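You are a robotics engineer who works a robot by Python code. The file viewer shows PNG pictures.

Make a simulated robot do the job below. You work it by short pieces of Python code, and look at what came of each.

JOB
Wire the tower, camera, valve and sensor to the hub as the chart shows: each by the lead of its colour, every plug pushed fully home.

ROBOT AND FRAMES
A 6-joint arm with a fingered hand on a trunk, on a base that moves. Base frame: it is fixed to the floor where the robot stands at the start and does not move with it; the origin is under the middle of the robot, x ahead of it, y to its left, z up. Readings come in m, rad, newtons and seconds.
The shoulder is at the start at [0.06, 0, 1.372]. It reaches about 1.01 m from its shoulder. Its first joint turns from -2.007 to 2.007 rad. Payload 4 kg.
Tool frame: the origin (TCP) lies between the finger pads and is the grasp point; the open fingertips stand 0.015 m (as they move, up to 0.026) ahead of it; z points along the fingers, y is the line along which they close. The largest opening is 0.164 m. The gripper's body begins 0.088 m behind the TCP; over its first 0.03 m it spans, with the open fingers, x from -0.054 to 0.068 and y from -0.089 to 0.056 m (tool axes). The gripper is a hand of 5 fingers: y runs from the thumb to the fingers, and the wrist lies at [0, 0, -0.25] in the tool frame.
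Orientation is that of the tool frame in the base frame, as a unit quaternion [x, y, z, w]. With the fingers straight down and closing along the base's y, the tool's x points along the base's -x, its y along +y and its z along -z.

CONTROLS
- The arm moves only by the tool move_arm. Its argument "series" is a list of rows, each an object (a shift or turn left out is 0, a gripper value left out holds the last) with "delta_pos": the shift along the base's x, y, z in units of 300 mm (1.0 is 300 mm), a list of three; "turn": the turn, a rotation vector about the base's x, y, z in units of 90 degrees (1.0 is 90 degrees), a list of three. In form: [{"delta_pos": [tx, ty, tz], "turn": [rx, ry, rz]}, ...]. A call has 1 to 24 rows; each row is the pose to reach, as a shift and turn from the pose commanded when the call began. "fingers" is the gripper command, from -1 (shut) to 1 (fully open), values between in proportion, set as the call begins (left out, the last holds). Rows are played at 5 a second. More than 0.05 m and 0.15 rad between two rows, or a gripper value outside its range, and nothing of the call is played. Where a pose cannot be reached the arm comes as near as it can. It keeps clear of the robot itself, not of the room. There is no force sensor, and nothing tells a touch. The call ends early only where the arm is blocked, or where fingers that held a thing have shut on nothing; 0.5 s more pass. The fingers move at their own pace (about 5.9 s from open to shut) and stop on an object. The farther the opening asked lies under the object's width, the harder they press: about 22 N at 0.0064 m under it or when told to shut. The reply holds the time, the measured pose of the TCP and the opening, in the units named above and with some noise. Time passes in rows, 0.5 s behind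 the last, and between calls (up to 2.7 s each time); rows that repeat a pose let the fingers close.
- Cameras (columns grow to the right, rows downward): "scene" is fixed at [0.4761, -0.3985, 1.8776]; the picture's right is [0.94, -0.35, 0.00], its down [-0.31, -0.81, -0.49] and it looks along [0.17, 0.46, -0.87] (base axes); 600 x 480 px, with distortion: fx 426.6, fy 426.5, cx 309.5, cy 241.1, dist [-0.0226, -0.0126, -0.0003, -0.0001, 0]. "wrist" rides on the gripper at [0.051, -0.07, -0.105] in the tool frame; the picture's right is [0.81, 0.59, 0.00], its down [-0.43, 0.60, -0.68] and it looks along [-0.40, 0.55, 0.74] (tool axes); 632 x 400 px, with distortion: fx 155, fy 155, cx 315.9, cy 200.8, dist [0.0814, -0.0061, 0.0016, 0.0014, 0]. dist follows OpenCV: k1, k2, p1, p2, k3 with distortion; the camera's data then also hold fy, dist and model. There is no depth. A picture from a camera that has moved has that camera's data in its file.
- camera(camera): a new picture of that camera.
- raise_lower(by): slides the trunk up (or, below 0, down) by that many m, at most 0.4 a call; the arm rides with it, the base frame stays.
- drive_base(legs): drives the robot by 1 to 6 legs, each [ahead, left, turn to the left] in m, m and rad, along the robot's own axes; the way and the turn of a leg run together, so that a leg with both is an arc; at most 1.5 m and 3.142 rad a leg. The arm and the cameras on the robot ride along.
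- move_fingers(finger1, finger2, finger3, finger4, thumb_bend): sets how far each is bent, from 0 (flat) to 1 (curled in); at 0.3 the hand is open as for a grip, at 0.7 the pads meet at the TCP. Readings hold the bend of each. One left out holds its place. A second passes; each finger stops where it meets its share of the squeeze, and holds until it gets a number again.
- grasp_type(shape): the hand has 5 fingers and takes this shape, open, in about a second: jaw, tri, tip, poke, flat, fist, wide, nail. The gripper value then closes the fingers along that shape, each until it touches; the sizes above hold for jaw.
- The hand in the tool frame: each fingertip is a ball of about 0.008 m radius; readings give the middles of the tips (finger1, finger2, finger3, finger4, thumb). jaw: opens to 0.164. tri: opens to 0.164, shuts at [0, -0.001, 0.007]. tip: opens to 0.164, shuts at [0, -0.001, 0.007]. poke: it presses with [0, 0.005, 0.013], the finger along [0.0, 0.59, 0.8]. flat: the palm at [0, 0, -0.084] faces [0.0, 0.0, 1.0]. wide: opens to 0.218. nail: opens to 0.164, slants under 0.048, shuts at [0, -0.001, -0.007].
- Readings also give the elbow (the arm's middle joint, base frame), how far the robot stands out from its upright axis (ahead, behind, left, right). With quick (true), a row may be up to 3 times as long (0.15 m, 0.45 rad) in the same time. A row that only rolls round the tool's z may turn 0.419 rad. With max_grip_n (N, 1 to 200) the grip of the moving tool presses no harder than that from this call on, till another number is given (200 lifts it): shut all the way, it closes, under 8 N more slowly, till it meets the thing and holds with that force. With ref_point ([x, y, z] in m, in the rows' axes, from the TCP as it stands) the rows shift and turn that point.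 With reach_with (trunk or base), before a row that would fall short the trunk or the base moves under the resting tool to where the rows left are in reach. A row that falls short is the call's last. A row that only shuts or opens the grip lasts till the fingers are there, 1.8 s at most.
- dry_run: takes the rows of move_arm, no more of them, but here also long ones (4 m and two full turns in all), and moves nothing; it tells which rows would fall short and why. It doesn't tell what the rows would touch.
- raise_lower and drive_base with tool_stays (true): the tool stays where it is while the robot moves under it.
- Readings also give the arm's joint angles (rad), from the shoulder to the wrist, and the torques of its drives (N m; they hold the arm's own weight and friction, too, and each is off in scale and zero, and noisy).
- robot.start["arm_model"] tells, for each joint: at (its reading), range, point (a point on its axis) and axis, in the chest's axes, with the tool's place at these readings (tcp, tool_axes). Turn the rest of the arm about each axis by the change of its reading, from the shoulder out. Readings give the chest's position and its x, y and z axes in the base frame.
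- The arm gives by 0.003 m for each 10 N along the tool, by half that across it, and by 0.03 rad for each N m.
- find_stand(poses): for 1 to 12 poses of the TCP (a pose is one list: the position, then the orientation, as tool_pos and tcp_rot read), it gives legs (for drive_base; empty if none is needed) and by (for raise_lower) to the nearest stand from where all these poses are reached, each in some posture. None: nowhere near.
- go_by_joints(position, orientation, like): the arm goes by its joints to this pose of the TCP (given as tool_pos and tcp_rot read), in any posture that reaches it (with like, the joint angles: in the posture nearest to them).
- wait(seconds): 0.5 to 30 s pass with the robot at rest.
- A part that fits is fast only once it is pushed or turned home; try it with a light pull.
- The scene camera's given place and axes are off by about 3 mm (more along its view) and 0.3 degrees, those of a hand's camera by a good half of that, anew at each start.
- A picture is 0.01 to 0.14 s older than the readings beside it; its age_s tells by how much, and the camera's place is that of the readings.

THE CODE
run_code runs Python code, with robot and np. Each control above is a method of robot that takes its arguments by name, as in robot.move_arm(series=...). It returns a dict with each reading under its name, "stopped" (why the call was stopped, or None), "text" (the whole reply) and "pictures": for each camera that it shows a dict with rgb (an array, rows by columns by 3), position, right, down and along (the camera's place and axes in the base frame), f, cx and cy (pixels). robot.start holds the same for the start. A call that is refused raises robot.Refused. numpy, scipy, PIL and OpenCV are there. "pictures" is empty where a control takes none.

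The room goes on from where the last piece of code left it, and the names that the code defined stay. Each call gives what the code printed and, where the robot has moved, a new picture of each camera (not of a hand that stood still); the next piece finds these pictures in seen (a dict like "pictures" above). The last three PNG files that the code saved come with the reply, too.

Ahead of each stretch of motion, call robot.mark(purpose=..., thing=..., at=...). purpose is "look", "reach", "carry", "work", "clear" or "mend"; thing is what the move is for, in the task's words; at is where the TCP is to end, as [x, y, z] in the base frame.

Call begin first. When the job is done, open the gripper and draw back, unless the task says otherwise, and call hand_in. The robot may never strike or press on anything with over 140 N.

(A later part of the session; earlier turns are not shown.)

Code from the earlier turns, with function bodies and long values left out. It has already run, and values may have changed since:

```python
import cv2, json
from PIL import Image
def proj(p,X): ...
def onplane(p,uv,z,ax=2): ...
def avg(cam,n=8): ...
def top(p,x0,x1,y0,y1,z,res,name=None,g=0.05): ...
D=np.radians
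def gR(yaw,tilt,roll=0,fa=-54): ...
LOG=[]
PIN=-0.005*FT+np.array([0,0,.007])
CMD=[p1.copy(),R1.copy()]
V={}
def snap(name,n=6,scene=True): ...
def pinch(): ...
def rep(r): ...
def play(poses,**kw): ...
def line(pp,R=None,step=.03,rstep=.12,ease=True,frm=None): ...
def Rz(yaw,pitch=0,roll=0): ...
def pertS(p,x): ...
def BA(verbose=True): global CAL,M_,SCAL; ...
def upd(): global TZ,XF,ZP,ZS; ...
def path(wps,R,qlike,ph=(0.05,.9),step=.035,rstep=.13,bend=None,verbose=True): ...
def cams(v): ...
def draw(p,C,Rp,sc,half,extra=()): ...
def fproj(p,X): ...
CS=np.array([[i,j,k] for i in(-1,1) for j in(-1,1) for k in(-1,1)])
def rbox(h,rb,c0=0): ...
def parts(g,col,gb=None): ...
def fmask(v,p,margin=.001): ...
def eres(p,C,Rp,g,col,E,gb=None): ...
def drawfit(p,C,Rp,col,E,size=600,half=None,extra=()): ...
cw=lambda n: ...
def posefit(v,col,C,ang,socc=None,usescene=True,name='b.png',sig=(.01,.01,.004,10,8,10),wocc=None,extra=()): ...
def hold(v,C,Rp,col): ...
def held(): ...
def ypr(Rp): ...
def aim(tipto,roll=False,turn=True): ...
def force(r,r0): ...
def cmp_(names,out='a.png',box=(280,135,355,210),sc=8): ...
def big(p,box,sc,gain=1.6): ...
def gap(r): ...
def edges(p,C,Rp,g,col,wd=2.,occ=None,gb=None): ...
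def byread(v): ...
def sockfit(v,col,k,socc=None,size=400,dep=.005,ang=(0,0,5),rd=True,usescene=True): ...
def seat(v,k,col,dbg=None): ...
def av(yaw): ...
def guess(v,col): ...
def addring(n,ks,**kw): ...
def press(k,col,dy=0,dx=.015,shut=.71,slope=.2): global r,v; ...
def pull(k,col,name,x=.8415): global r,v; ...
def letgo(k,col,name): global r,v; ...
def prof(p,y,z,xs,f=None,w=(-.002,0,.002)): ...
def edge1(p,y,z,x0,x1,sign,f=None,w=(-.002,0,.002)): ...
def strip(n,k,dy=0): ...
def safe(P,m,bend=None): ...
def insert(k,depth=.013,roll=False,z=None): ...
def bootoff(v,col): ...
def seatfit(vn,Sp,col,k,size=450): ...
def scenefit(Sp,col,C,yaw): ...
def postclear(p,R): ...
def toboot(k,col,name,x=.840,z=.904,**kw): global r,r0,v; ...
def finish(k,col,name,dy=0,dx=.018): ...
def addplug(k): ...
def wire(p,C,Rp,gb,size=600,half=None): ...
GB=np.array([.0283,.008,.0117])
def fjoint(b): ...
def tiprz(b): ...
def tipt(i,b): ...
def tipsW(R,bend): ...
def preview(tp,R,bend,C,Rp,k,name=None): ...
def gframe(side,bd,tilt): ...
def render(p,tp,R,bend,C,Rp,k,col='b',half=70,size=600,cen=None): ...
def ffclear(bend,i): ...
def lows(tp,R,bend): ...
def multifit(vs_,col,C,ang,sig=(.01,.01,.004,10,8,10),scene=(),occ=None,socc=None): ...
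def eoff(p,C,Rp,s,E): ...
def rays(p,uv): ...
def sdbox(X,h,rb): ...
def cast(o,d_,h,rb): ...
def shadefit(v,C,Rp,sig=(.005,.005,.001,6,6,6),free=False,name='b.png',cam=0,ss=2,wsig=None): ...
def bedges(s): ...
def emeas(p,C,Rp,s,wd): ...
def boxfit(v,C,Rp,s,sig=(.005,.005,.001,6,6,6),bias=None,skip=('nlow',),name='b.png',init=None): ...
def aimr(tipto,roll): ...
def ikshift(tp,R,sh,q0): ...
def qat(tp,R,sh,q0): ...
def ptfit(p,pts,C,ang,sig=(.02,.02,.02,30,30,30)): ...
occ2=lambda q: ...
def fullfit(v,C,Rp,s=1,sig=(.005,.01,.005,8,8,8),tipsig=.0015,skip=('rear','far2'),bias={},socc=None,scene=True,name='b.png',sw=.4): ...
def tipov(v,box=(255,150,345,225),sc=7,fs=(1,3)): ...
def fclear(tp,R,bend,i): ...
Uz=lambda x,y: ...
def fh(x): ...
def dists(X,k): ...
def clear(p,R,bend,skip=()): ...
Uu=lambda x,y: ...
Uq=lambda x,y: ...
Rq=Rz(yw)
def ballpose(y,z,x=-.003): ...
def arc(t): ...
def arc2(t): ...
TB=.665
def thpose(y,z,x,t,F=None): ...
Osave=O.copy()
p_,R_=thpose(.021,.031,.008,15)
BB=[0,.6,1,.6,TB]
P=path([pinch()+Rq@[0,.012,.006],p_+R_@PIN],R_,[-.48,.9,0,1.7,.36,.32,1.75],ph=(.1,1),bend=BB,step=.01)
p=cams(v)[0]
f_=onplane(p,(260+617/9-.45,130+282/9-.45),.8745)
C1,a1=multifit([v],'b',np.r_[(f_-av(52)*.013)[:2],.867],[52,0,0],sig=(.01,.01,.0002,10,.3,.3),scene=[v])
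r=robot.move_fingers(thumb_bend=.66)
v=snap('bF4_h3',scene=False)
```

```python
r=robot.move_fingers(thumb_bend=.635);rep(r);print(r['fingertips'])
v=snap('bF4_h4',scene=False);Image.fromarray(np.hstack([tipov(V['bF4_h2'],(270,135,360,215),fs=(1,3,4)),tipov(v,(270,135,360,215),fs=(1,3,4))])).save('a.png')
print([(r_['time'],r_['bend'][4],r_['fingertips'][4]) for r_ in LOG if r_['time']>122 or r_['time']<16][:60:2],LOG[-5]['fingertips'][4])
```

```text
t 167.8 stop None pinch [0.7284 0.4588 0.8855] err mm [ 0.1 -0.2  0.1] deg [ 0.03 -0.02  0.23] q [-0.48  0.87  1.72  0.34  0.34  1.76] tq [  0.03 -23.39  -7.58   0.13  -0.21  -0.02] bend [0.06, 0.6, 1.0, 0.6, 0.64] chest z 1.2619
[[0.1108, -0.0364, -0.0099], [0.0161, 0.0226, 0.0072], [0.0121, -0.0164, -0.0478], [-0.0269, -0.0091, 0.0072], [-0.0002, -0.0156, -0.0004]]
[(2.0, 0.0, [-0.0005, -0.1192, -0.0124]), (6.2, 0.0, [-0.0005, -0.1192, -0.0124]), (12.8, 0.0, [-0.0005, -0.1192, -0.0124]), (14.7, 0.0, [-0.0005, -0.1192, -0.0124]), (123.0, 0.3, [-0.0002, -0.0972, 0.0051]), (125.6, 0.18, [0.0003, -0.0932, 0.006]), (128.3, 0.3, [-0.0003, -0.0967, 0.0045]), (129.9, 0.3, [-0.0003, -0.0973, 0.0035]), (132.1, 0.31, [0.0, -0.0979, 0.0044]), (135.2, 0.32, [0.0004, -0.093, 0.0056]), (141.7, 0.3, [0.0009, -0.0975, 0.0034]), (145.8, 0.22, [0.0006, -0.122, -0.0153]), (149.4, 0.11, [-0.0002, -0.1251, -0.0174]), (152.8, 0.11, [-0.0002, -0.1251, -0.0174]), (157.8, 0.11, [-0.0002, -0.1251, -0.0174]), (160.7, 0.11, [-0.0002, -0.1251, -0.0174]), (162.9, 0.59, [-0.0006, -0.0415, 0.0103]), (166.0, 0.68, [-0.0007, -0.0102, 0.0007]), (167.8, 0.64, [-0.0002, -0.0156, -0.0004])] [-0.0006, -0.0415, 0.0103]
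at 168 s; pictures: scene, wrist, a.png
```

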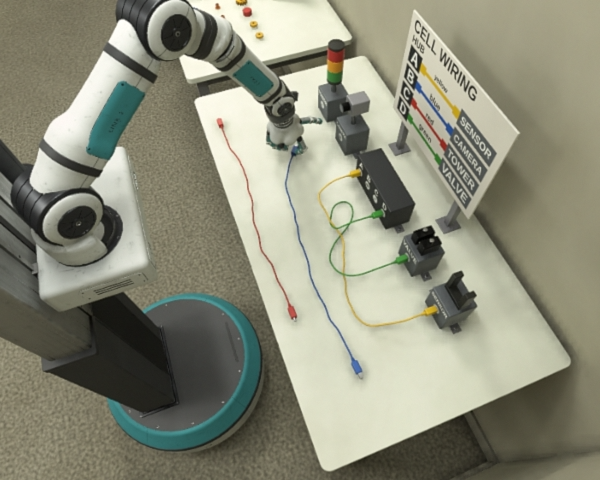

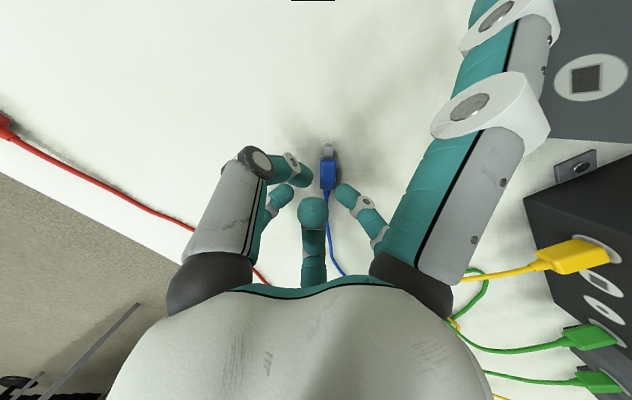

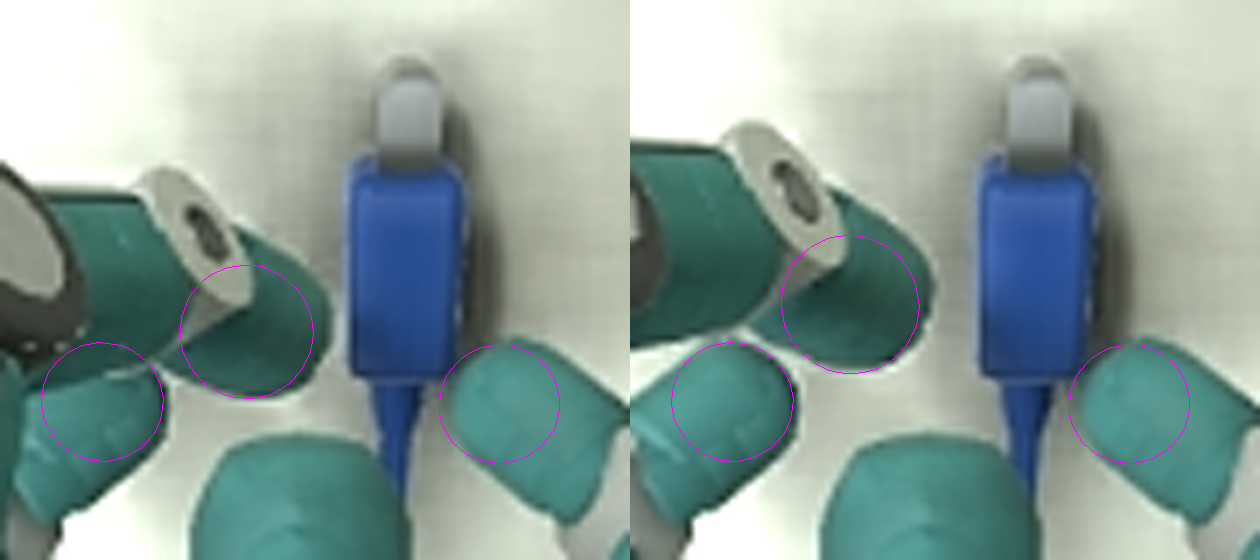

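```python
FT=np.array(r['fingertips']);yw=52.2;Rq=Rz(yw);O=np.r_[C1[:2],.859];BB=[0,.6,1,.6,.665]
tq=lambda y,z,t,x=8:thpose(y*1e-3,z*1e-3,x*1e-3,t,FT[4])
print(((FT@CMD[1].T+CMD[0]-O)@Rq*1e3).round(1))
P=[tq(21.5,36,10),tq(21.5,31,4),tq(21.5,26,-2),tq(21,21,-6),tq(20,17.5,-7),tq(18,16.2,-7),tq(16.6,16.3,-7),tq(15.2,17.6,-7),tq(13.5,19.1,-7),tq(11.5,20.6,-7),tq(9,22,-6),tq(6.5,23.2,-4)]
for p_,R_ in P: print(((FT@R_.T+p_-O)@Rq*1e3).round(0)[[0,1,3]].tolist(),qat(p_,R_,[0,0,0],r['joint angles']))
safe(P,.01,BB)
```

```text
[[ 82.  -54.   68.6]
 [-13.7 -12.6  25.3]
 [  0.2  13.7  86. ]
 [-13.6  40.8  25.4]
 [  4.8  23.2  38.2]]
[[87.0, -56.0, 60.0], [-12.0, -14.0, 25.0], [-11.0, 39.0, 25.0]] [-0.5, 0.91, 1.62, 0.16, 0.45, 1.95]
[[89.0, -56.0, 46.0], [-13.0, -14.0, 22.0], [-12.0, 39.0, 22.0]] [-0.51, 0.95, 1.53, 0.05, 0.6, 2.07]
[[90.0, -56.0, 33.0], [-14.0, -14.0, 19.0], [-13.0, 39.0, 19.0]] [-0.53, 1.01, 1.42, -0.02, 0.74, 2.14]
[[91.0, -57.0, 22.0], [-14.0, -15.0, 16.0], [-14.0, 39.0, 16.0]] [-0.54, 1.06, 1.34, -0.05, 0.84, 2.17]
[[91.0, -58.0, 17.0], [-14.0, -16.0, 13.0], [-14.0, 38.0, 13.0]] [-0.54, 1.08, 1.31, -0.06, 0.87, 2.18]
[[91.0, -60.0, 16.0], [-14.0, -18.0, 11.0], [-14.0, 36.0, 11.0]] [-0.54, 1.08, 1.31, -0.06, 0.87, 2.18]
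[[91.0, -61.0, 16.0], [-14.0, -19.0, 11.0], [-14.0, 34.0, 11.0]] [-0.54, 1.08, 1.3, -0.06, 0.87, 2.18]
[[91.0, -62.0, 17.0], [-14.0, -20.0, 13.0], [-14.0, 33.0, 13.0]] [-0.53, 1.08, 1.3, -0.06, 0.87, 2.17]
[[91.0, -64.0, 19.0], [-14.0, -22.0, 14.0], [-14.0, 31.0, 14.0]] [-0.53, 1.08, 1.3, -0.06, 0.87, 2.17]
[[91.0, -66.0, 20.0], [-14.0, -24.0, 16.0], [-14.0, 29.0, 16.0]] [-0.53, 1.08, 1.3, -0.06, 0.88, 2.17]
[[91.0, -69.0, 23.0], [-14.0, -27.0, 17.0], [-14.0, 27.0, 17.0]] [-0.52, 1.07, 1.32, -0.05, 0.85, 2.16]
[[91.0, -71.0, 27.0], [-14.0, -29.0, 17.0], [-13.0, 24.0, 17.0]] [-0.51, 1.05, 1.35, -0.04, 0.81, 2.14]
clearance (0.0224, 'camera', 'f1_17')
at 168 s; pictures: none, as the robot has not moved
```

```python
def tq(y,z,t,dy=14,x=7):
    R_=gR(yw+dy,t);return (O+Rq@np.array([x,y,z])*1e-3-R_@FT[4],R_)
P=[tq(21.5,37,10,4),tq(21,33,4,9),tq(20.5,27,-2,13),tq(20.3,21,-6),tq(19.6,17.5,-7),tq(18,16.2,-7),tq(16.6,16.3,-7),tq(15.2,17.6,-7),tq(13.5,19.1,-7),tq(11.5,20.6,-7),tq(9,22,-6),tq(6.5,23.2,-4)]
for p_,R_ in P: print(((FT@R_.T+p_-O)@Rq*1e3).round(0)[[0,1,3]].tolist(),qat(p_,R_,[0,0,0],r['joint angles']))
r0=r;r=play(safe(P,.01,BB));print(r['fingertips'])
v=snap('bF4_t1',scene=False);Image.fromarray(big(v,(280,140,360,215),11,1.3)).save('a.png')
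```

```text
[[91.0, -50.0, 61.0], [-10.0, -15.0, 26.0], [-14.0, 38.0, 26.0]] [-0.49, 0.91, 1.62, 0.19, 0.47, 1.86]
[[99.0, -43.0, 48.0], [-8.0, -17.0, 24.0], [-16.0, 35.0, 24.0]] [-0.51, 0.96, 1.52, 0.07, 0.61, 1.9]
[[105.0, -37.0, 34.0], [-6.0, -19.0, 20.0], [-18.0, 33.0, 20.0]] [-0.53, 1.01, 1.41, -0.03, 0.74, 1.92]
[[106.0, -35.0, 22.0], [-6.0, -20.0, 16.0], [-18.0, 32.0, 16.0]] [-0.54, 1.06, 1.34, -0.08, 0.83, 1.96]
[[106.0, -36.0, 17.0], [-6.0, -20.0, 13.0], [-18.0, 32.0, 13.0]] [-0.55, 1.08, 1.32, -0.09, 0.85, 1.97]
[[106.0, -37.0, 16.0], [-6.0, -22.0, 11.0], [-18.0, 30.0, 11.0]] [-0.54, 1.08, 1.31, -0.09, 0.85, 1.96]
[[106.0, -39.0, 16.0], [-6.0, -23.0, 11.0], [-18.0, 29.0, 11.0]] [-0.54, 1.08, 1.31, -0.09, 0.85, 1.96]
[[106.0, -40.0, 17.0], [-6.0, -25.0, 13.0], [-18.0, 27.0, 13.0]] [-0.54, 1.08, 1.31, -0.09, 0.86, 1.96]
[[106.0, -42.0, 19.0], [-6.0, -26.0, 14.0], [-18.0, 25.0, 14.0]] [-0.54, 1.08, 1.31, -0.09, 0.86, 1.96]
[[106.0, -44.0, 20.0], [-6.0, -28.0, 16.0], [-18.0, 23.0, 16.0]] [-0.53, 1.08, 1.3, -0.09, 0.86, 1.95]
[[106.0, -46.0, 23.0], [-6.0, -31.0, 17.0], [-18.0, 21.0, 17.0]] [-0.53, 1.07, 1.32, -0.08, 0.84, 1.94]
[[106.0, -49.0, 27.0], [-6.0, -33.0, 17.0], [-18.0, 19.0, 17.0]] [-0.52, 1.05, 1.35, -0.06, 0.8, 1.91]
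clearance (0.0337, 'tower', 'f1_17')
t 170.7 stop None pinch [0.7459 0.4477 0.876 ] err mm [ 0.9 -0.9  0. ] deg [-0.19 -0.06  0.09] q [-0.52  1.04  1.36 -0.06  0.8   1.92] tq [ -0.26 -26.35  -8.29   0.05  -0.01   0.03] bend [0.06, 0.6, 1.0, 0.6, 0.64] chest z 1.2619
[[0.1108, -0.0364, -0.0099], [0.0161, 0.0226, 0.0072], [0.0121, -0.0164, -0.0478], [-0.0269, -0.0091, 0.0072], [-0.0002, -0.0156, -0.0004]]
at 171 s; pictures: scene, wrist, a.png
```

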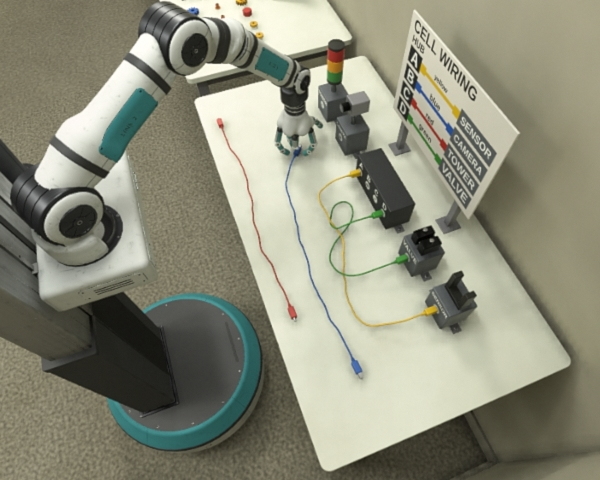

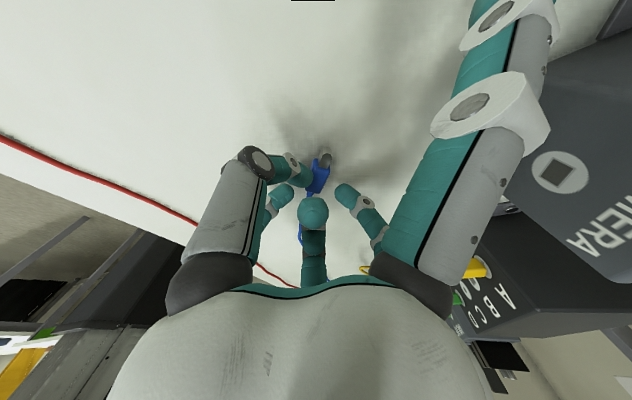

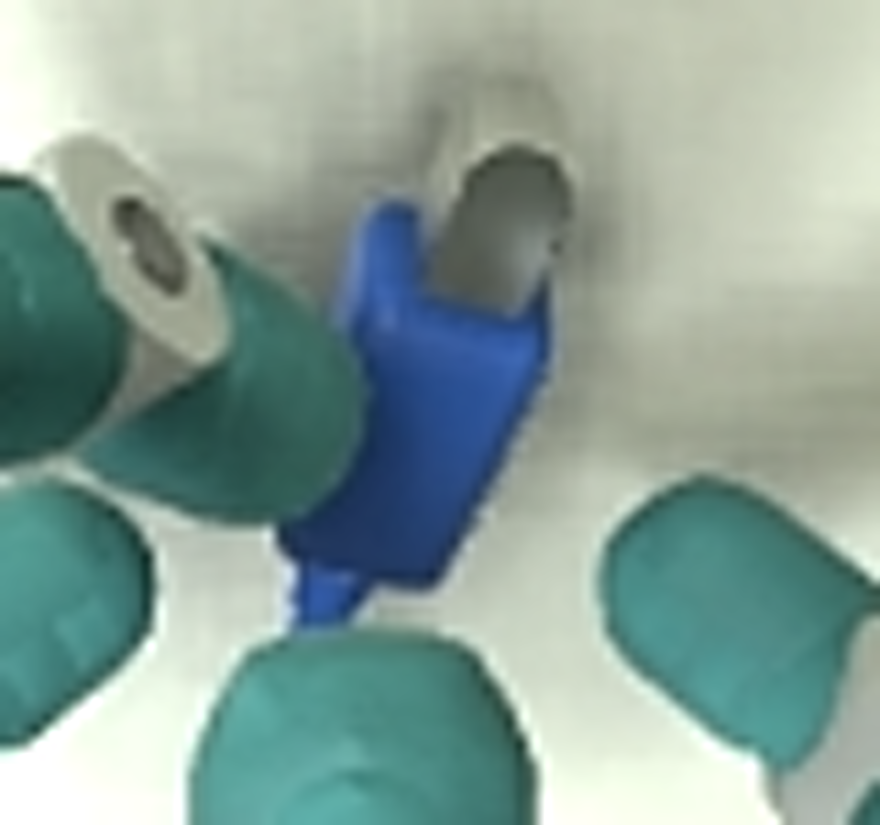

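```python
p=cams(v)[0];Uq=lambda x,y:(280+(x+.5)/11-.5,140+(y+.5)/11-.5);h=.007
pts=[([.0142,h,h],Uq(383,325)),([.0142,-h,h],Uq(545,362)),([.0142,h,-h],Uq(372,203)),([-.0142,-h,h],Uq(438,588))]
C_,R_=ptfit(p,pts,O+Rq@[0,-.008,.0095],[50,0,25],sig=(.01,.01,.0002,10,.2,20));print(((C_-O)@Rq*1e3).round(1),'ball',((FT[4]@CMD[1].T+CMD[0]-C_)@R_*1e3).round(1))
Image.fromarray(drawfit(p,C_,R_@Rz(0,0,-90),'b',[])).save('b.png')
```

```text
[ 0.7518  0.4537  0.8685 47.8416  0.0645  6.3712] [-0.1 -1.1  1.5 -1.3 -1.   0.9 -0.6  2.3]
[ 0.1 -7.9  9.5] ball [ 5.8 16.3 12. ]
at 171 s; pictures: b.png
```

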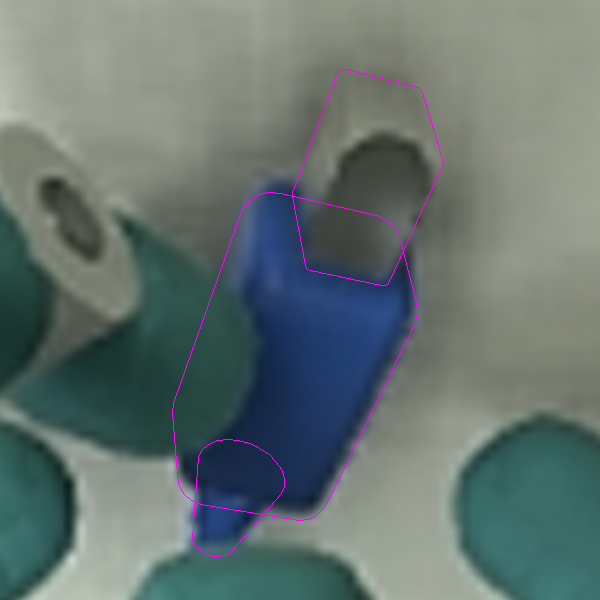

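```python
GB[1],GB[2]=.008,.0117
def wirebody(p,C,Rp,size=600,half=26,h=(.0144,.0074,.0074)):
    im=wire(p,C,Rp,GB,size,half);u=proj(p,C+Rp@[.008,0,0])[0];x0,y0=int(u[0]-half),int(u[1]-half);sc=size/(2*half);T_=lambda X:tuple(np.round((proj(p,X)[0]-[x0,y0]+.5)*sc-.5).astype(int).tolist())
    for i in range(8):
        for j in range(i):
            if np.abs(CS[i]-CS[j]).sum()==2: cv2.line(im,T_(C+Rp@(CS[i]*h)),T_(C+Rp@(CS[j]*h)),(255,255,0),1)
    return im
ims=[]
for ro in(0,8,16):
    zc=.859+.008*(np.cos(D(ro))+np.sin(D(ro)));C_,R_=ptfit(p,pts,np.r_[C_[:2],zc],[50,0,ro],sig=(.01,.01,.00002,10,.02,.02));C_,a_=multifit([v],'b',C_,ypr(R_),sig=(.01,.01,.00002,10,.03,.03));ims.append(wirebody(p,C_,Rz(*a_),500))
Image.fromarray(np.hstack(ims)).save('a.png')
C_,a_=multifit([v],'b',C_,a_,sig=(.01,.01,.003,10,5,20))
GB[1],GB[2]=.0117,.008
```

```text
[ 0.7518  0.4523  0.867  49.3072  0.0007  0.0004] [-1.2 -2.   0.6 -1.   0.8  1.1 -0.2  2.7]
C [0.7521 0.4533 0.867 ] ypr [47.6  0.   0. ] sd [0.1 0.1 0.  0.2 0.  0. ]
[ 0.7515  0.4535  0.868  47.4726  0.0006  7.9999] [ 0.3 -0.9  1.6 -1.5 -1.3  1.  -0.8  2. ]
C [0.7519 0.454  0.868 ] ypr [47.5  0.   8. ] sd [0.1 0.1 0.  0.4 0.  0. ]
[ 0.7513  0.4545  0.8689 45.873   0.0005 15.9994] [ 2.   0.3  2.3 -2.1 -3.2  1.2 -1.5  1.1]
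C [0.7515 0.4543 0.8689] ypr [46.  0. 16.] sd [0.1 0.1 0.  0.7 0.  0. ]
C [0.7516 0.4525 0.8659] ypr [47.6 -1.3  1. ] sd [0.2 0.4 0.6 0.5 1.6 1.1]
at 171 s; pictures: a.png, b.png
```

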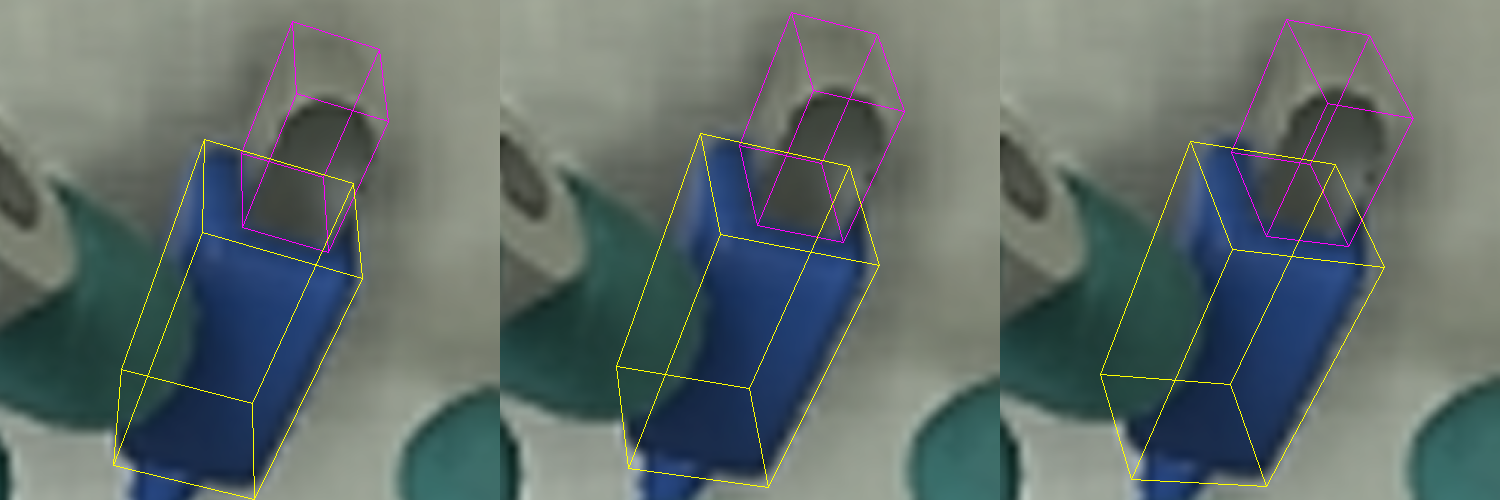

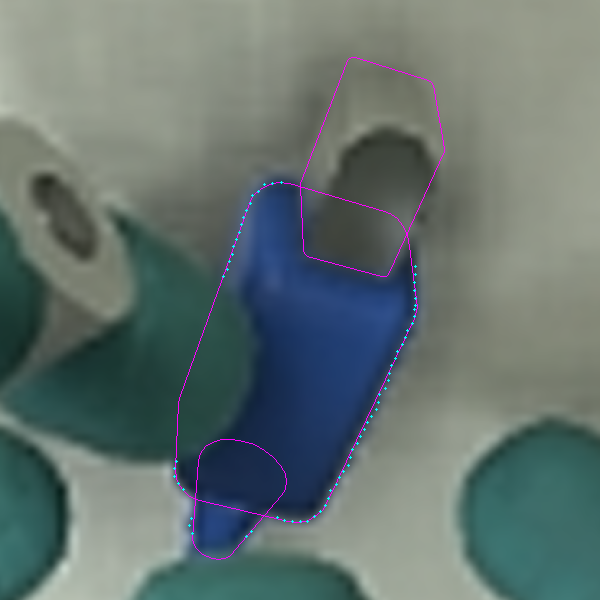

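```python
yw=47.8;Rq=Rz(yw);O=np.array([.7520,.4532,.859]);print(((FT@CMD[1].T+CMD[0]-O)@Rq*1e3).round(1)[4])
dy=20
P=[tq(y,z,t,dy,x) for y,z,t,x in[(18,22,-6,3),(20,18.5,-8,-1),(19.5,15.3,-9,-4),(18,14.4,-9,-4.5),(16.5,14.4,-9,-4.5),(15.2,15,-9,-4.5),(13.9,16.3,-9,-4.5),(12.5,17.8,-9,-4.5),(10.9,19.3,-9,-4.5),(9,20.8,-8,-4.5),(6.7,22.2,-7,-4.5)]]
for p_,R_ in P: print(((FT@R_.T+p_-O)@Rq*1e3).round(1)[[0,1,3]].tolist())
r=play(safe(P,.01,BB));print(r['fingertips'])
v=snap('bF4_t2',scene=False);Image.fromarray(np.hstack([big(V['bF4_t1'],(290,135,355,205),9,1.3),big(v,(290,135,355,205),9,1.3)])).save('a.png')
```

```text
[ 6.  15.4 23.2]
[[107.2, -26.6, 22.9], [-5.5, -23.0, 16.7], [-23.4, 27.3, 16.6]]
[[103.1, -24.6, 16.5], [-9.6, -21.1, 13.9], [-27.6, 29.2, 13.9]]
[[100.1, -25.2, 11.8], [-12.7, -21.6, 11.1], [-30.6, 28.7, 11.1]]
[[99.6, -26.7, 10.9], [-13.2, -23.1, 10.2], [-31.1, 27.2, 10.2]]
[[99.6, -28.2, 10.9], [-13.2, -24.6, 10.2], [-31.1, 25.7, 10.2]]
[[99.6, -29.5, 11.5], [-13.2, -25.9, 10.8], [-31.1, 24.4, 10.8]]
[[99.6, -30.8, 12.8], [-13.2, -27.2, 12.1], [-31.1, 23.1, 12.1]]
[[99.6, -32.2, 14.3], [-13.2, -28.6, 13.6], [-31.1, 21.7, 13.6]]
[[99.6, -33.8, 15.8], [-13.2, -30.2, 15.1], [-31.1, 20.1, 15.1]]
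[[99.6, -35.6, 18.8], [-13.1, -32.1, 16.2], [-31.1, 18.2, 16.2]]
[[99.7, -37.9, 21.6], [-13.1, -34.3, 17.3], [-31.0, 16.0, 17.2]]
clearance (0.0346, 'tower', 'f1_17')
t 173.3 stop None pinch [0.7457 0.4339 0.876 ] err mm [ 0.4 -0.2  0.3] deg [0.04 0.04 0.01] q [-0.51  1.05  1.34 -0.1   0.84  1.91] tq [  0.06 -26.27  -8.34   0.04   0.09  -0.06] bend [0.06, 0.6, 1.0, 0.6, 0.64] chest z 1.2619
[[0.1108, -0.0364, -0.0099], [0.0161, 0.0226, 0.0072], [0.0121, -0.0164, -0.0478], [-0.0269, -0.0091, 0.0072], [-0.0002, -0.0156, -0.0004]]
at 173 s; pictures: scene, wrist, a.png
```

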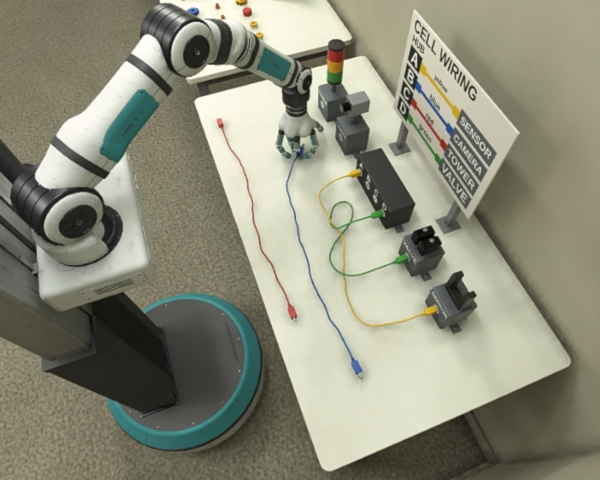

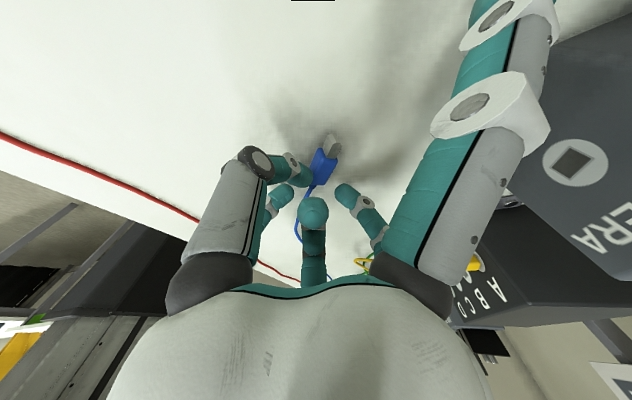

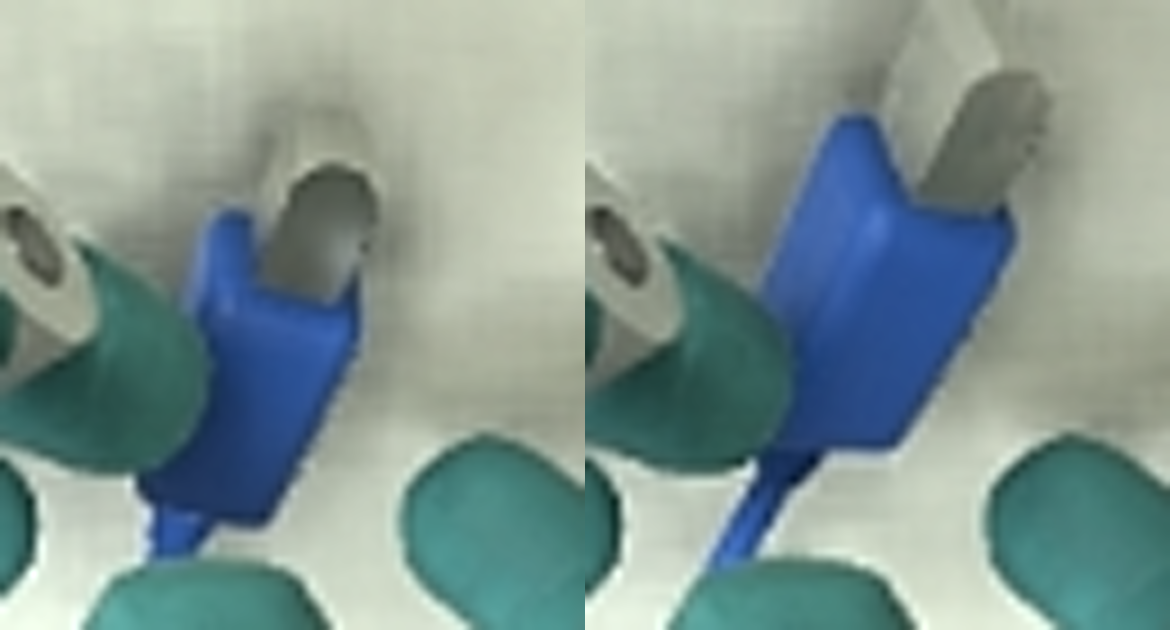

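```python
def rollfit(v,Cg,ywg,ro):
    GB[1],GB[2]=.008,.0117
    try:
        for it in range(2):
            zc=.859+.008*(np.cos(D(ro))+np.sin(D(ro)));Cg,a_=multifit([v],'b',np.r_[Cg[:2],zc],[ywg,0,ro],sig=(.01,.01,.0003,10,.3,15));ywg,ro=a_[0],a_[2]
        Image.fromarray(np.hstack([np.array(Image.open('b.png')),wirebody(cams(v)[0],Cg,Rz(*a_),600)])).save('b.png')
    finally: GB[1],GB[2]=.0117,.008
    T=np.array(v['r']['fingertips'])@v['R'].T+v['tp'];print('centre',((Cg-O)@Rq*1e3).round(1),'thumb in plug frame',((T[4]-Cg)@Rz(*a_)*1e3).round(1));return Cg,a_
p=cams(v)[0];Uq=lambda x,y:(290+(x-585+.5)/9-.5,135+(y+.5)/9-.5)
pts=[([.0142,h,h],Uq(885,215)),([.0142,-h,h],Uq(1015,228)),([.0142,h,-h],Uq(850,113)),([-.0142,-h,h],Uq(895,450))]
C_,R_=ptfit(p,pts,O+Rq@[0,-.011,.01],[48,0,20],sig=(.01,.01,.0002,10,.2,20))
C_,a_=rollfit(v,C_,ypr(R_)[0],ypr(R_)[2])
```

```text
[ 0.7601  0.4494  0.869  46.6845  0.0069 15.6464] [-0.2 -0.5  1.8  1.1 -1.7 -0.8  0.1  0.7]
C [0.7597 0.4492 0.8687] ypr [47.   0.1 16.1] sd [0.1 0.2 0.3 0.3 0.3 1.3]
C [0.7597 0.4492 0.8687] ypr [47.1  0.1 16.3] sd [0.1 0.2 0.3 0.2 0.3 1.3]
centre [ 2.2 -8.4  9.7] thumb in plug frame [-6.8 17.9  7.8]
at 173 s; pictures: b.png
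```

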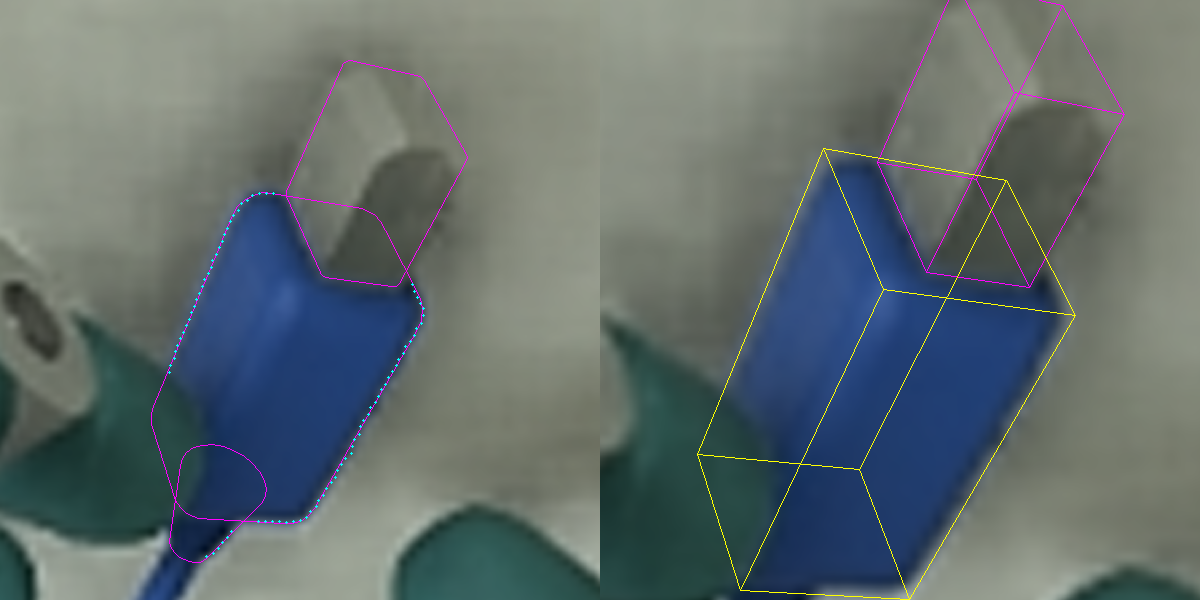

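```python
def arc3(t): 
    t=D(t);hh=15.8-9*(t-D(16));return 6.7-20.5+25.9*np.cos(t)-hh*np.sin(t),25.9*np.sin(t)+hh*np.cos(t)-.6*(t-D(16))
P=[tq(*arc3(a),t,d_,-4.5) for a,t,d_ in((23,-6,20),(30,-4,19),(37,-2,18),(44,0,16),(51,3,14),(58,6,12),(65,8,11))]
r=play(safe(P,.01,BB));print(r['fingertips'][4])
v=snap('bF4_t3',scene=False);Image.fromarray(np.hstack([big(V['bF4_t2'],(285,135,350,205),9,1.3),big(v,(285,135,350,205),9,1.3)])).save('a.png')
C_,a_=rollfit(v,O+Rq@[.003,-.018,0],46,60)
```

```text
clearance (0.0104, 'camera', 'f1_17')
t 175.1 stop None pinch [0.7561 0.4242 0.8756] err mm [0.3 0.1 0.5] deg [-0.35 -0.05 -0.11] q [-0.42  0.95  1.56  0.15  0.52  1.78] tq [ -0.23 -24.31  -8.13   0.04  -0.05   0.05] bend [0.06, 0.6, 1.0, 0.6, 0.64] chest z 1.2619
[-0.0002, -0.0156, -0.0004]
C [0.7694 0.4424 0.8699] ypr [49.7  0.2 40.2] sd [ 0.4  0.5  0.3  0.4  0.4 12.2]
C [0.7734 0.4409 0.8698] ypr [41.3 -0.1 59.9] sd [0.2 0.3 0.7 0.3 0.3 1.7]
centre [  5.2 -24.1  10.8] thumb in plug frame [-11.3  19.9  -3.2]
at 175 s; pictures: scene, wrist, a.png, b.png
```

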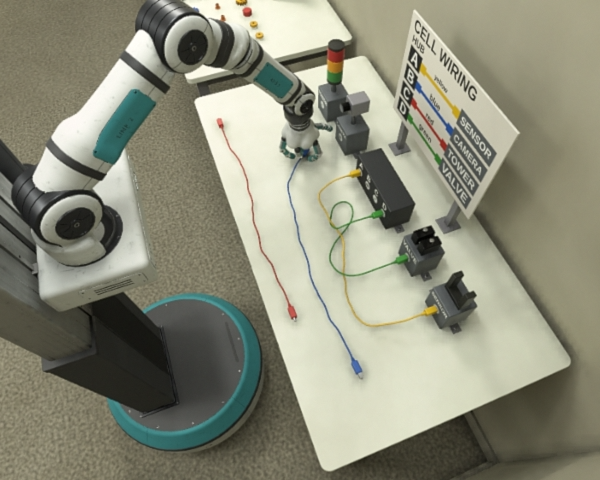

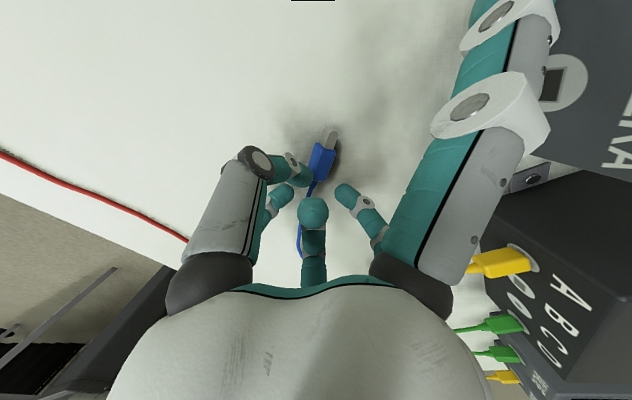

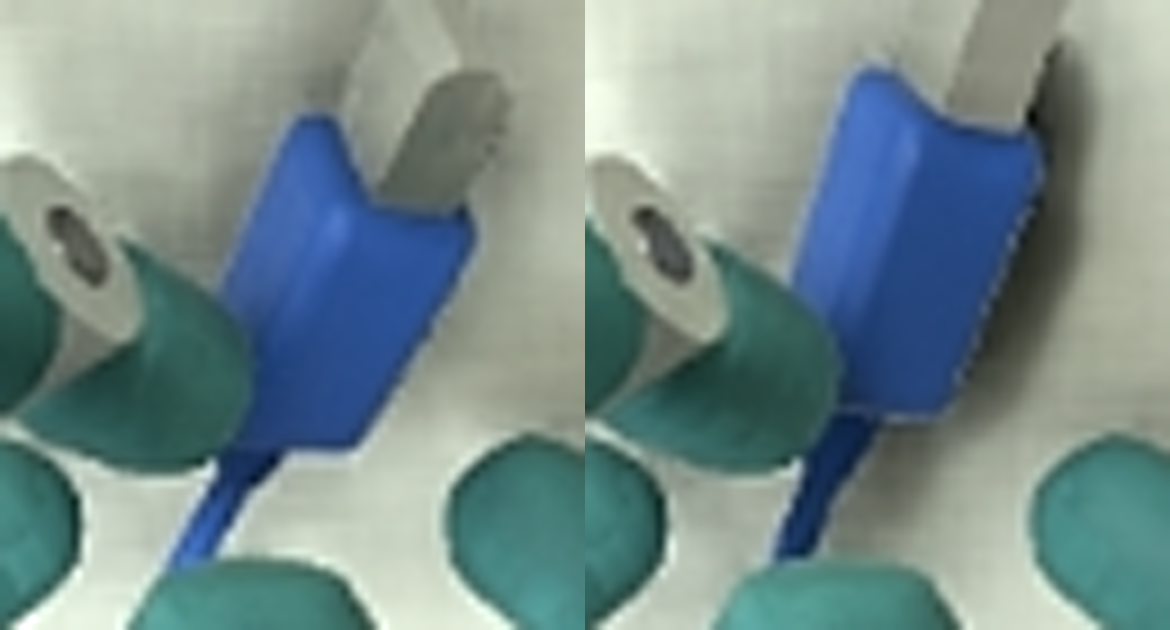

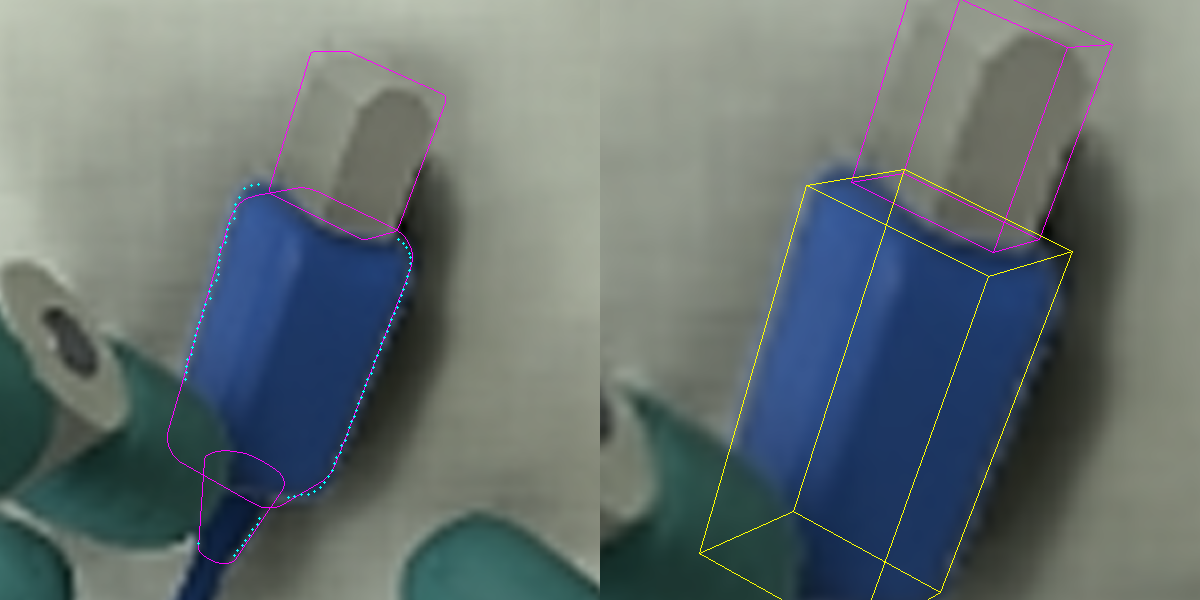

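```python
p=cams(v)[0];Uq=lambda x,y:(285+(x-585+.5)/9-.5,135+(y+.5)/9-.5)
pts=[([.0142,h,h],Uq(917,135)),([.0142,-h,h],Uq(1043,148)),([.0142,h,-h],Uq(860,66)),([-.0142,-h,h],Uq(940,418))]
C_,R_=ptfit(p,pts,O+Rq@[0.005,-.024,.0105],[42,0,25],sig=(.01,.01,.0002,10,.2,20))
C_,a_=rollfit(v,C_,ypr(R_)[0],ypr(R_)[2])
S0=pertS(avg('scene',6),SCAL);Image.fromarray(np.vstack([top(cams(V['bF3_t4'])[1],.58,.86,-.3,.55,ZP,.0007),top(S0,.58,.86,-.3,.55,ZP,.0007)])).save('a.png')
```

```text
[ 0.7732  0.4411  0.8695 40.6885  0.0176 25.1125] [ 0.1 -1.1  1.   0.9 -1.3  0.   0.2  0.5]
C [0.7733 0.441  0.869 ] ypr [41.3  0.1 17.3] sd [0.1 0.2 0.6 0.2 0.3 1.3]
C [0.7733 0.4409 0.8687] ypr [41.2  0.1 18. ] sd [0.1 0.2 0.4 0.3 0.3 1.5]
centre [  5.2 -24.    9.7] thumb in plug frame [-11.2  17.1  12. ]
at 175 s; pictures: b.png, a.png
```

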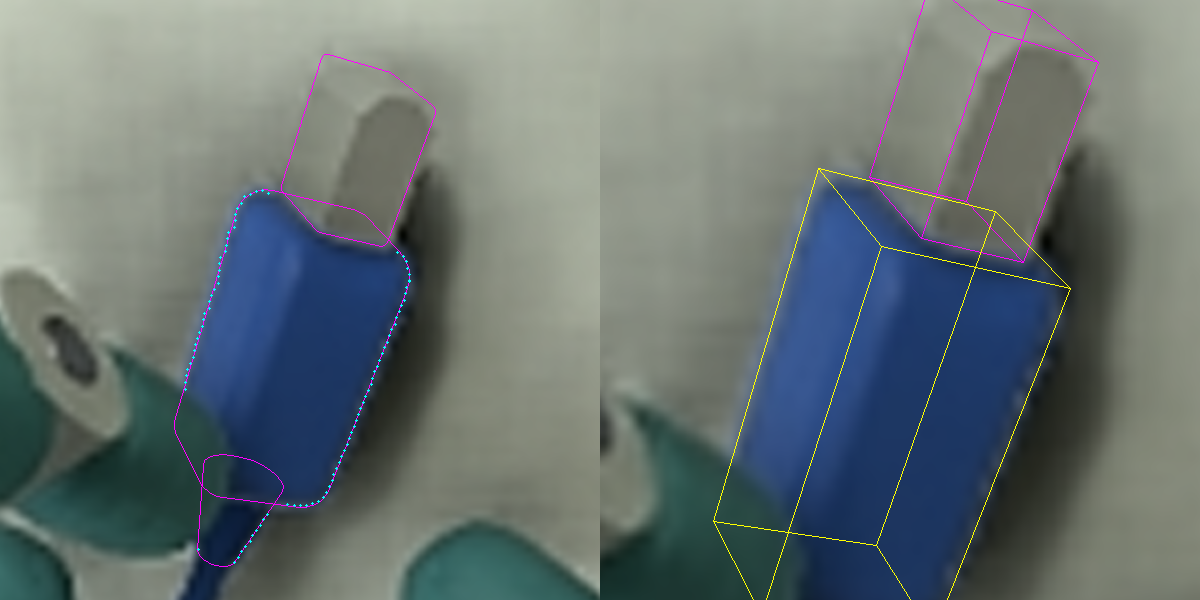

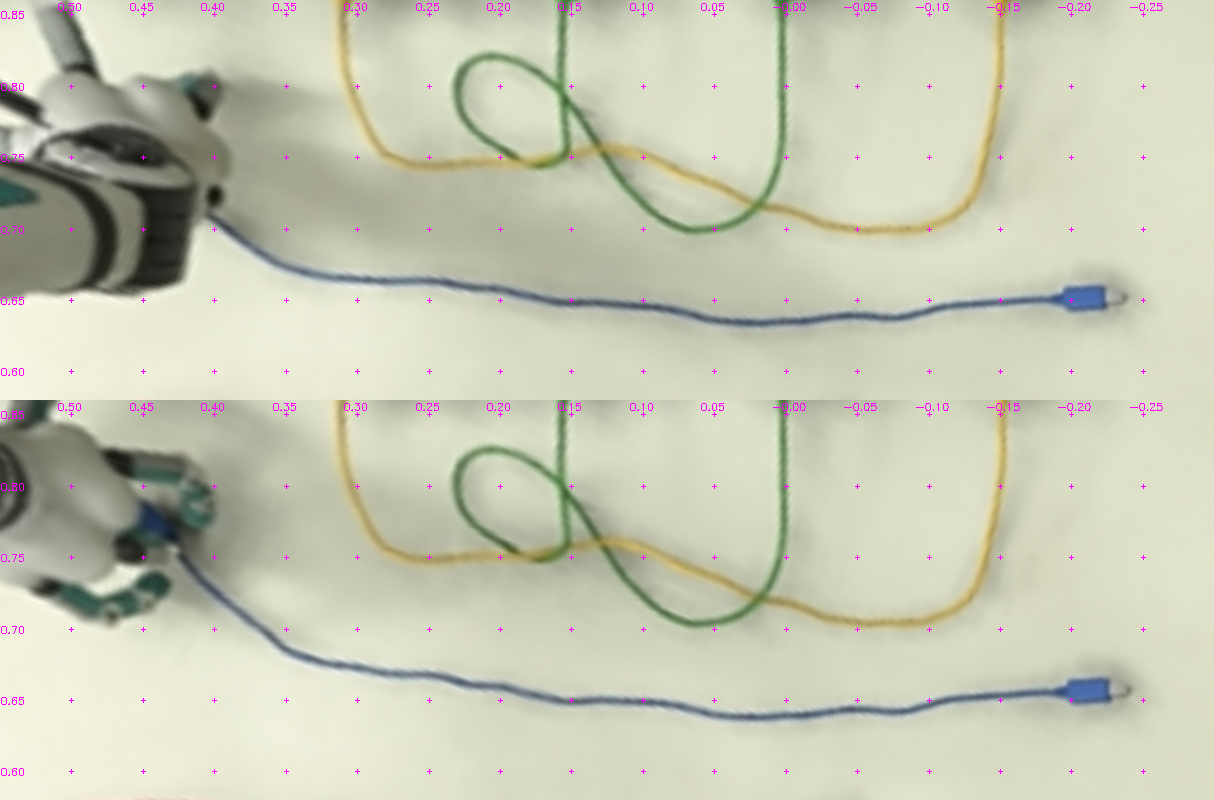

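```python
yw=42;Rq=Rz(yw);O=np.r_[C_[:2],.859]+Rq@[0,.003,0]
BB=[.665,.6,1,.668,0];R_=gR(yw,3);tp=O+Rq@[-.009,.006,.040]-R_@tipt(3,.668)
robot.mark(purpose='mend',thing='roll the blue plug onto its wide face and hold it down',at=(tp+Rq@[0,.04,-.015]).tolist())
R1=gR(yw+15,6);P=line(tp+[-.002,0,0]+R_@PIN,R1,step=.008)
r=play(safe(P,.006,[0,.6,1,.6,.665]))
r=robot.move_fingers(finger1=.665,finger4=.668,thumb_bend=0);rep(r);print(r['fingertips'])
r=play(safe(line(tp+R_@PIN,R_,rstep=.07),.006,[.3,.6,1,.668,0]));print(r['fingertips'])
v=snap('bF5_h');Image.fromarray(tipov(v,(265,125,375,225),9,fs=(0,1,3))).save('a.png')
```

```text
clearance (-0.0005, 'camera', 'f1_17')
Traceback (most recent call last):
  File "code154", line 5, in <module>
    r=play(safe(P,.006,[0,.6,1,.6,.665]))
           ~~~~^^^^^^^^^^^^^^^^^^^^^^^^^
  File "code55", line 8, in safe
    print('clearance',min(o));assert min(o)[0]>m,'too close';return P
                                     ^^^^^^^^^^^
AssertionError: too close
at 175 s; pictures: none, as the robot has not moved
```

```python
P=line(pinch()+Rq@[.004,.009,.020],step=.008)
r=play(safe(P,.006,[0,.6,1,.6,.665]))
r=robot.move_fingers(finger1=.665,finger4=.668,thumb_bend=0);rep(r);print(r['fingertips'])
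r=play(safe(line(tp+R_@PIN,R_,rstep=.07),.006,[.2,.6,1,.668,0]));print(r['fingertips'])
v=snap('bF5_h');Image.fromarray(tipov(v,(265,125,375,225),9,fs=(0,1,3))).save('a.png')
```

```text
clearance (0.0107, 'camera', 'f1_17')
t 176.3 stop None pinch [0.753  0.4336 0.8956] err mm [0.2 0.8 0.2] deg [-0.35 -0.05 -0.11] q [-0.44  0.91  1.57  0.14  0.55  1.81] tq [ -0.13 -23.71  -8.57   0.02  -0.03   0.03] bend [0.06, 0.6, 1.0, 0.6, 0.64] chest z 1.2619
t 177.6 stop None pinch [0.753  0.4336 0.8956] err mm [ 0.3  0.8 -0. ] deg [-0.36  0.06 -0.1 ] q [-0.44  0.91  1.57  0.14  0.55  1.81] tq [ -0.07 -24.38  -8.21   0.13  -0.15  -0.02] bend [0.36, 0.6, 1.0, 0.66, 0.36] chest z 1.2619
[[0.0728, -0.0241, 0.0098], [0.0161, 0.0226, 0.0072], [0.0121, -0.0164, -0.0478], [-0.0158, -0.0049, 0.0068], [-0.0004, -0.086, 0.0054]]
clearance (0.0016, 'camera', 'f1_17')
Traceback (most recent call last):
  File "code155", line 4, in <module>
    r=play(safe(line(tp+R_@PIN,R_,rstep=.07),.006,[.2,.6,1,.668,0]));print(r['fingertips'])
           ~~~~^^^^^^^^^^^^^^^^^^^^^^^^^^^^^^^^^^^^^^^^^^^^^^^^^^^^
  File "code55", line 8, in safe
    print('clearance',min(o));assert min(o)[0]>m,'too close';return P
                                     ^^^^^^^^^^^
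AssertionError: too close
at 178 s; pictures: scene, wrist
```

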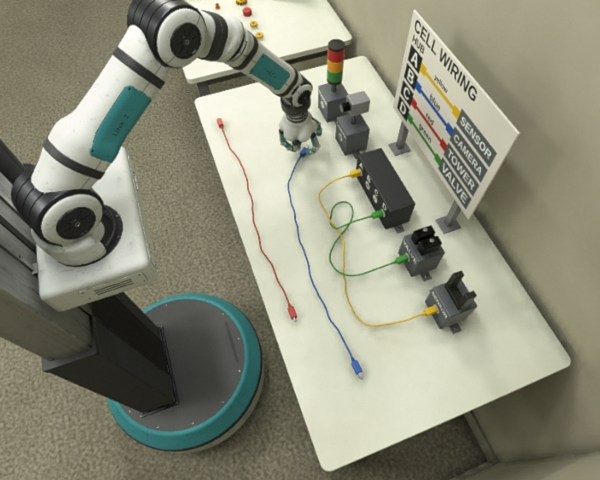

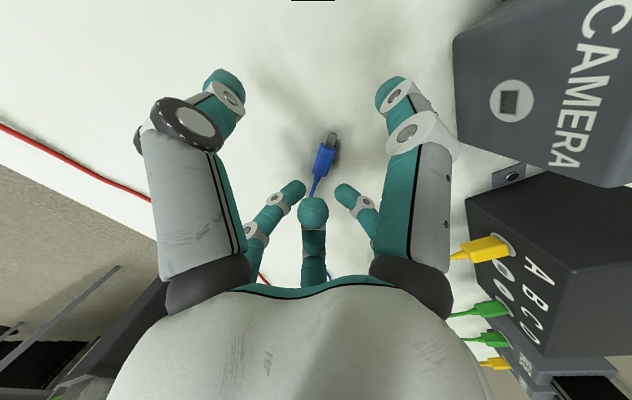

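```python
v=snap('bF5_h0');GB[1],GB[2]=.008,.0117
C1,a1=multifit([v],'b',O+[0,0,.008],[42,0,0],sig=(.01,.01,.0002,10,.3,.3));GB[1],GB[2]=.0117,.008
yw=a1[0];Rq=Rz(yw);O=np.r_[C1[:2],.859];R_=gR(yw,3);tp=O+Rq@[-.009,.006,.036]-R_@tipt(3,.668)
r=play(safe(line(tp+R_@PIN,R_,rstep=.07),.006,[.36,.6,1,.668,0]));print(r['fingertips'])
v=snap('bF5_h');Image.fromarray(tipov(v,(265,125,375,225),9,fs=(0,1,3))).save('a.png')
```

```text
C [0.7704 0.4432 0.8667] ypr [41.9 -0.1 -2.6] sd [0.1 0.2 0.4 0.4 0.3 0.9]
clearance (0.0245, 'camera', 'f1_11')
t 179.3 stop None pinch [0.7686 0.431  0.895 ] err mm [-0.2  1.1  0.2] deg [-0.03  0.18 -0.06] q [-0.45  0.97  1.44  0.03  0.68  2.21] tq [ -0.58 -25.01  -8.84   0.01   0.03   0.01] bend [0.65, 0.6, 1.0, 0.66, 0.3] chest z 1.2619
[[0.0166, -0.0062, 0.0066], [0.0161, 0.0226, 0.0072], [0.0121, -0.0164, -0.0478], [-0.0158, -0.0049, 0.0068], [0.001, -0.1206, -0.0129]]
at 179 s; pictures: scene, wrist, b.png, a.png
```

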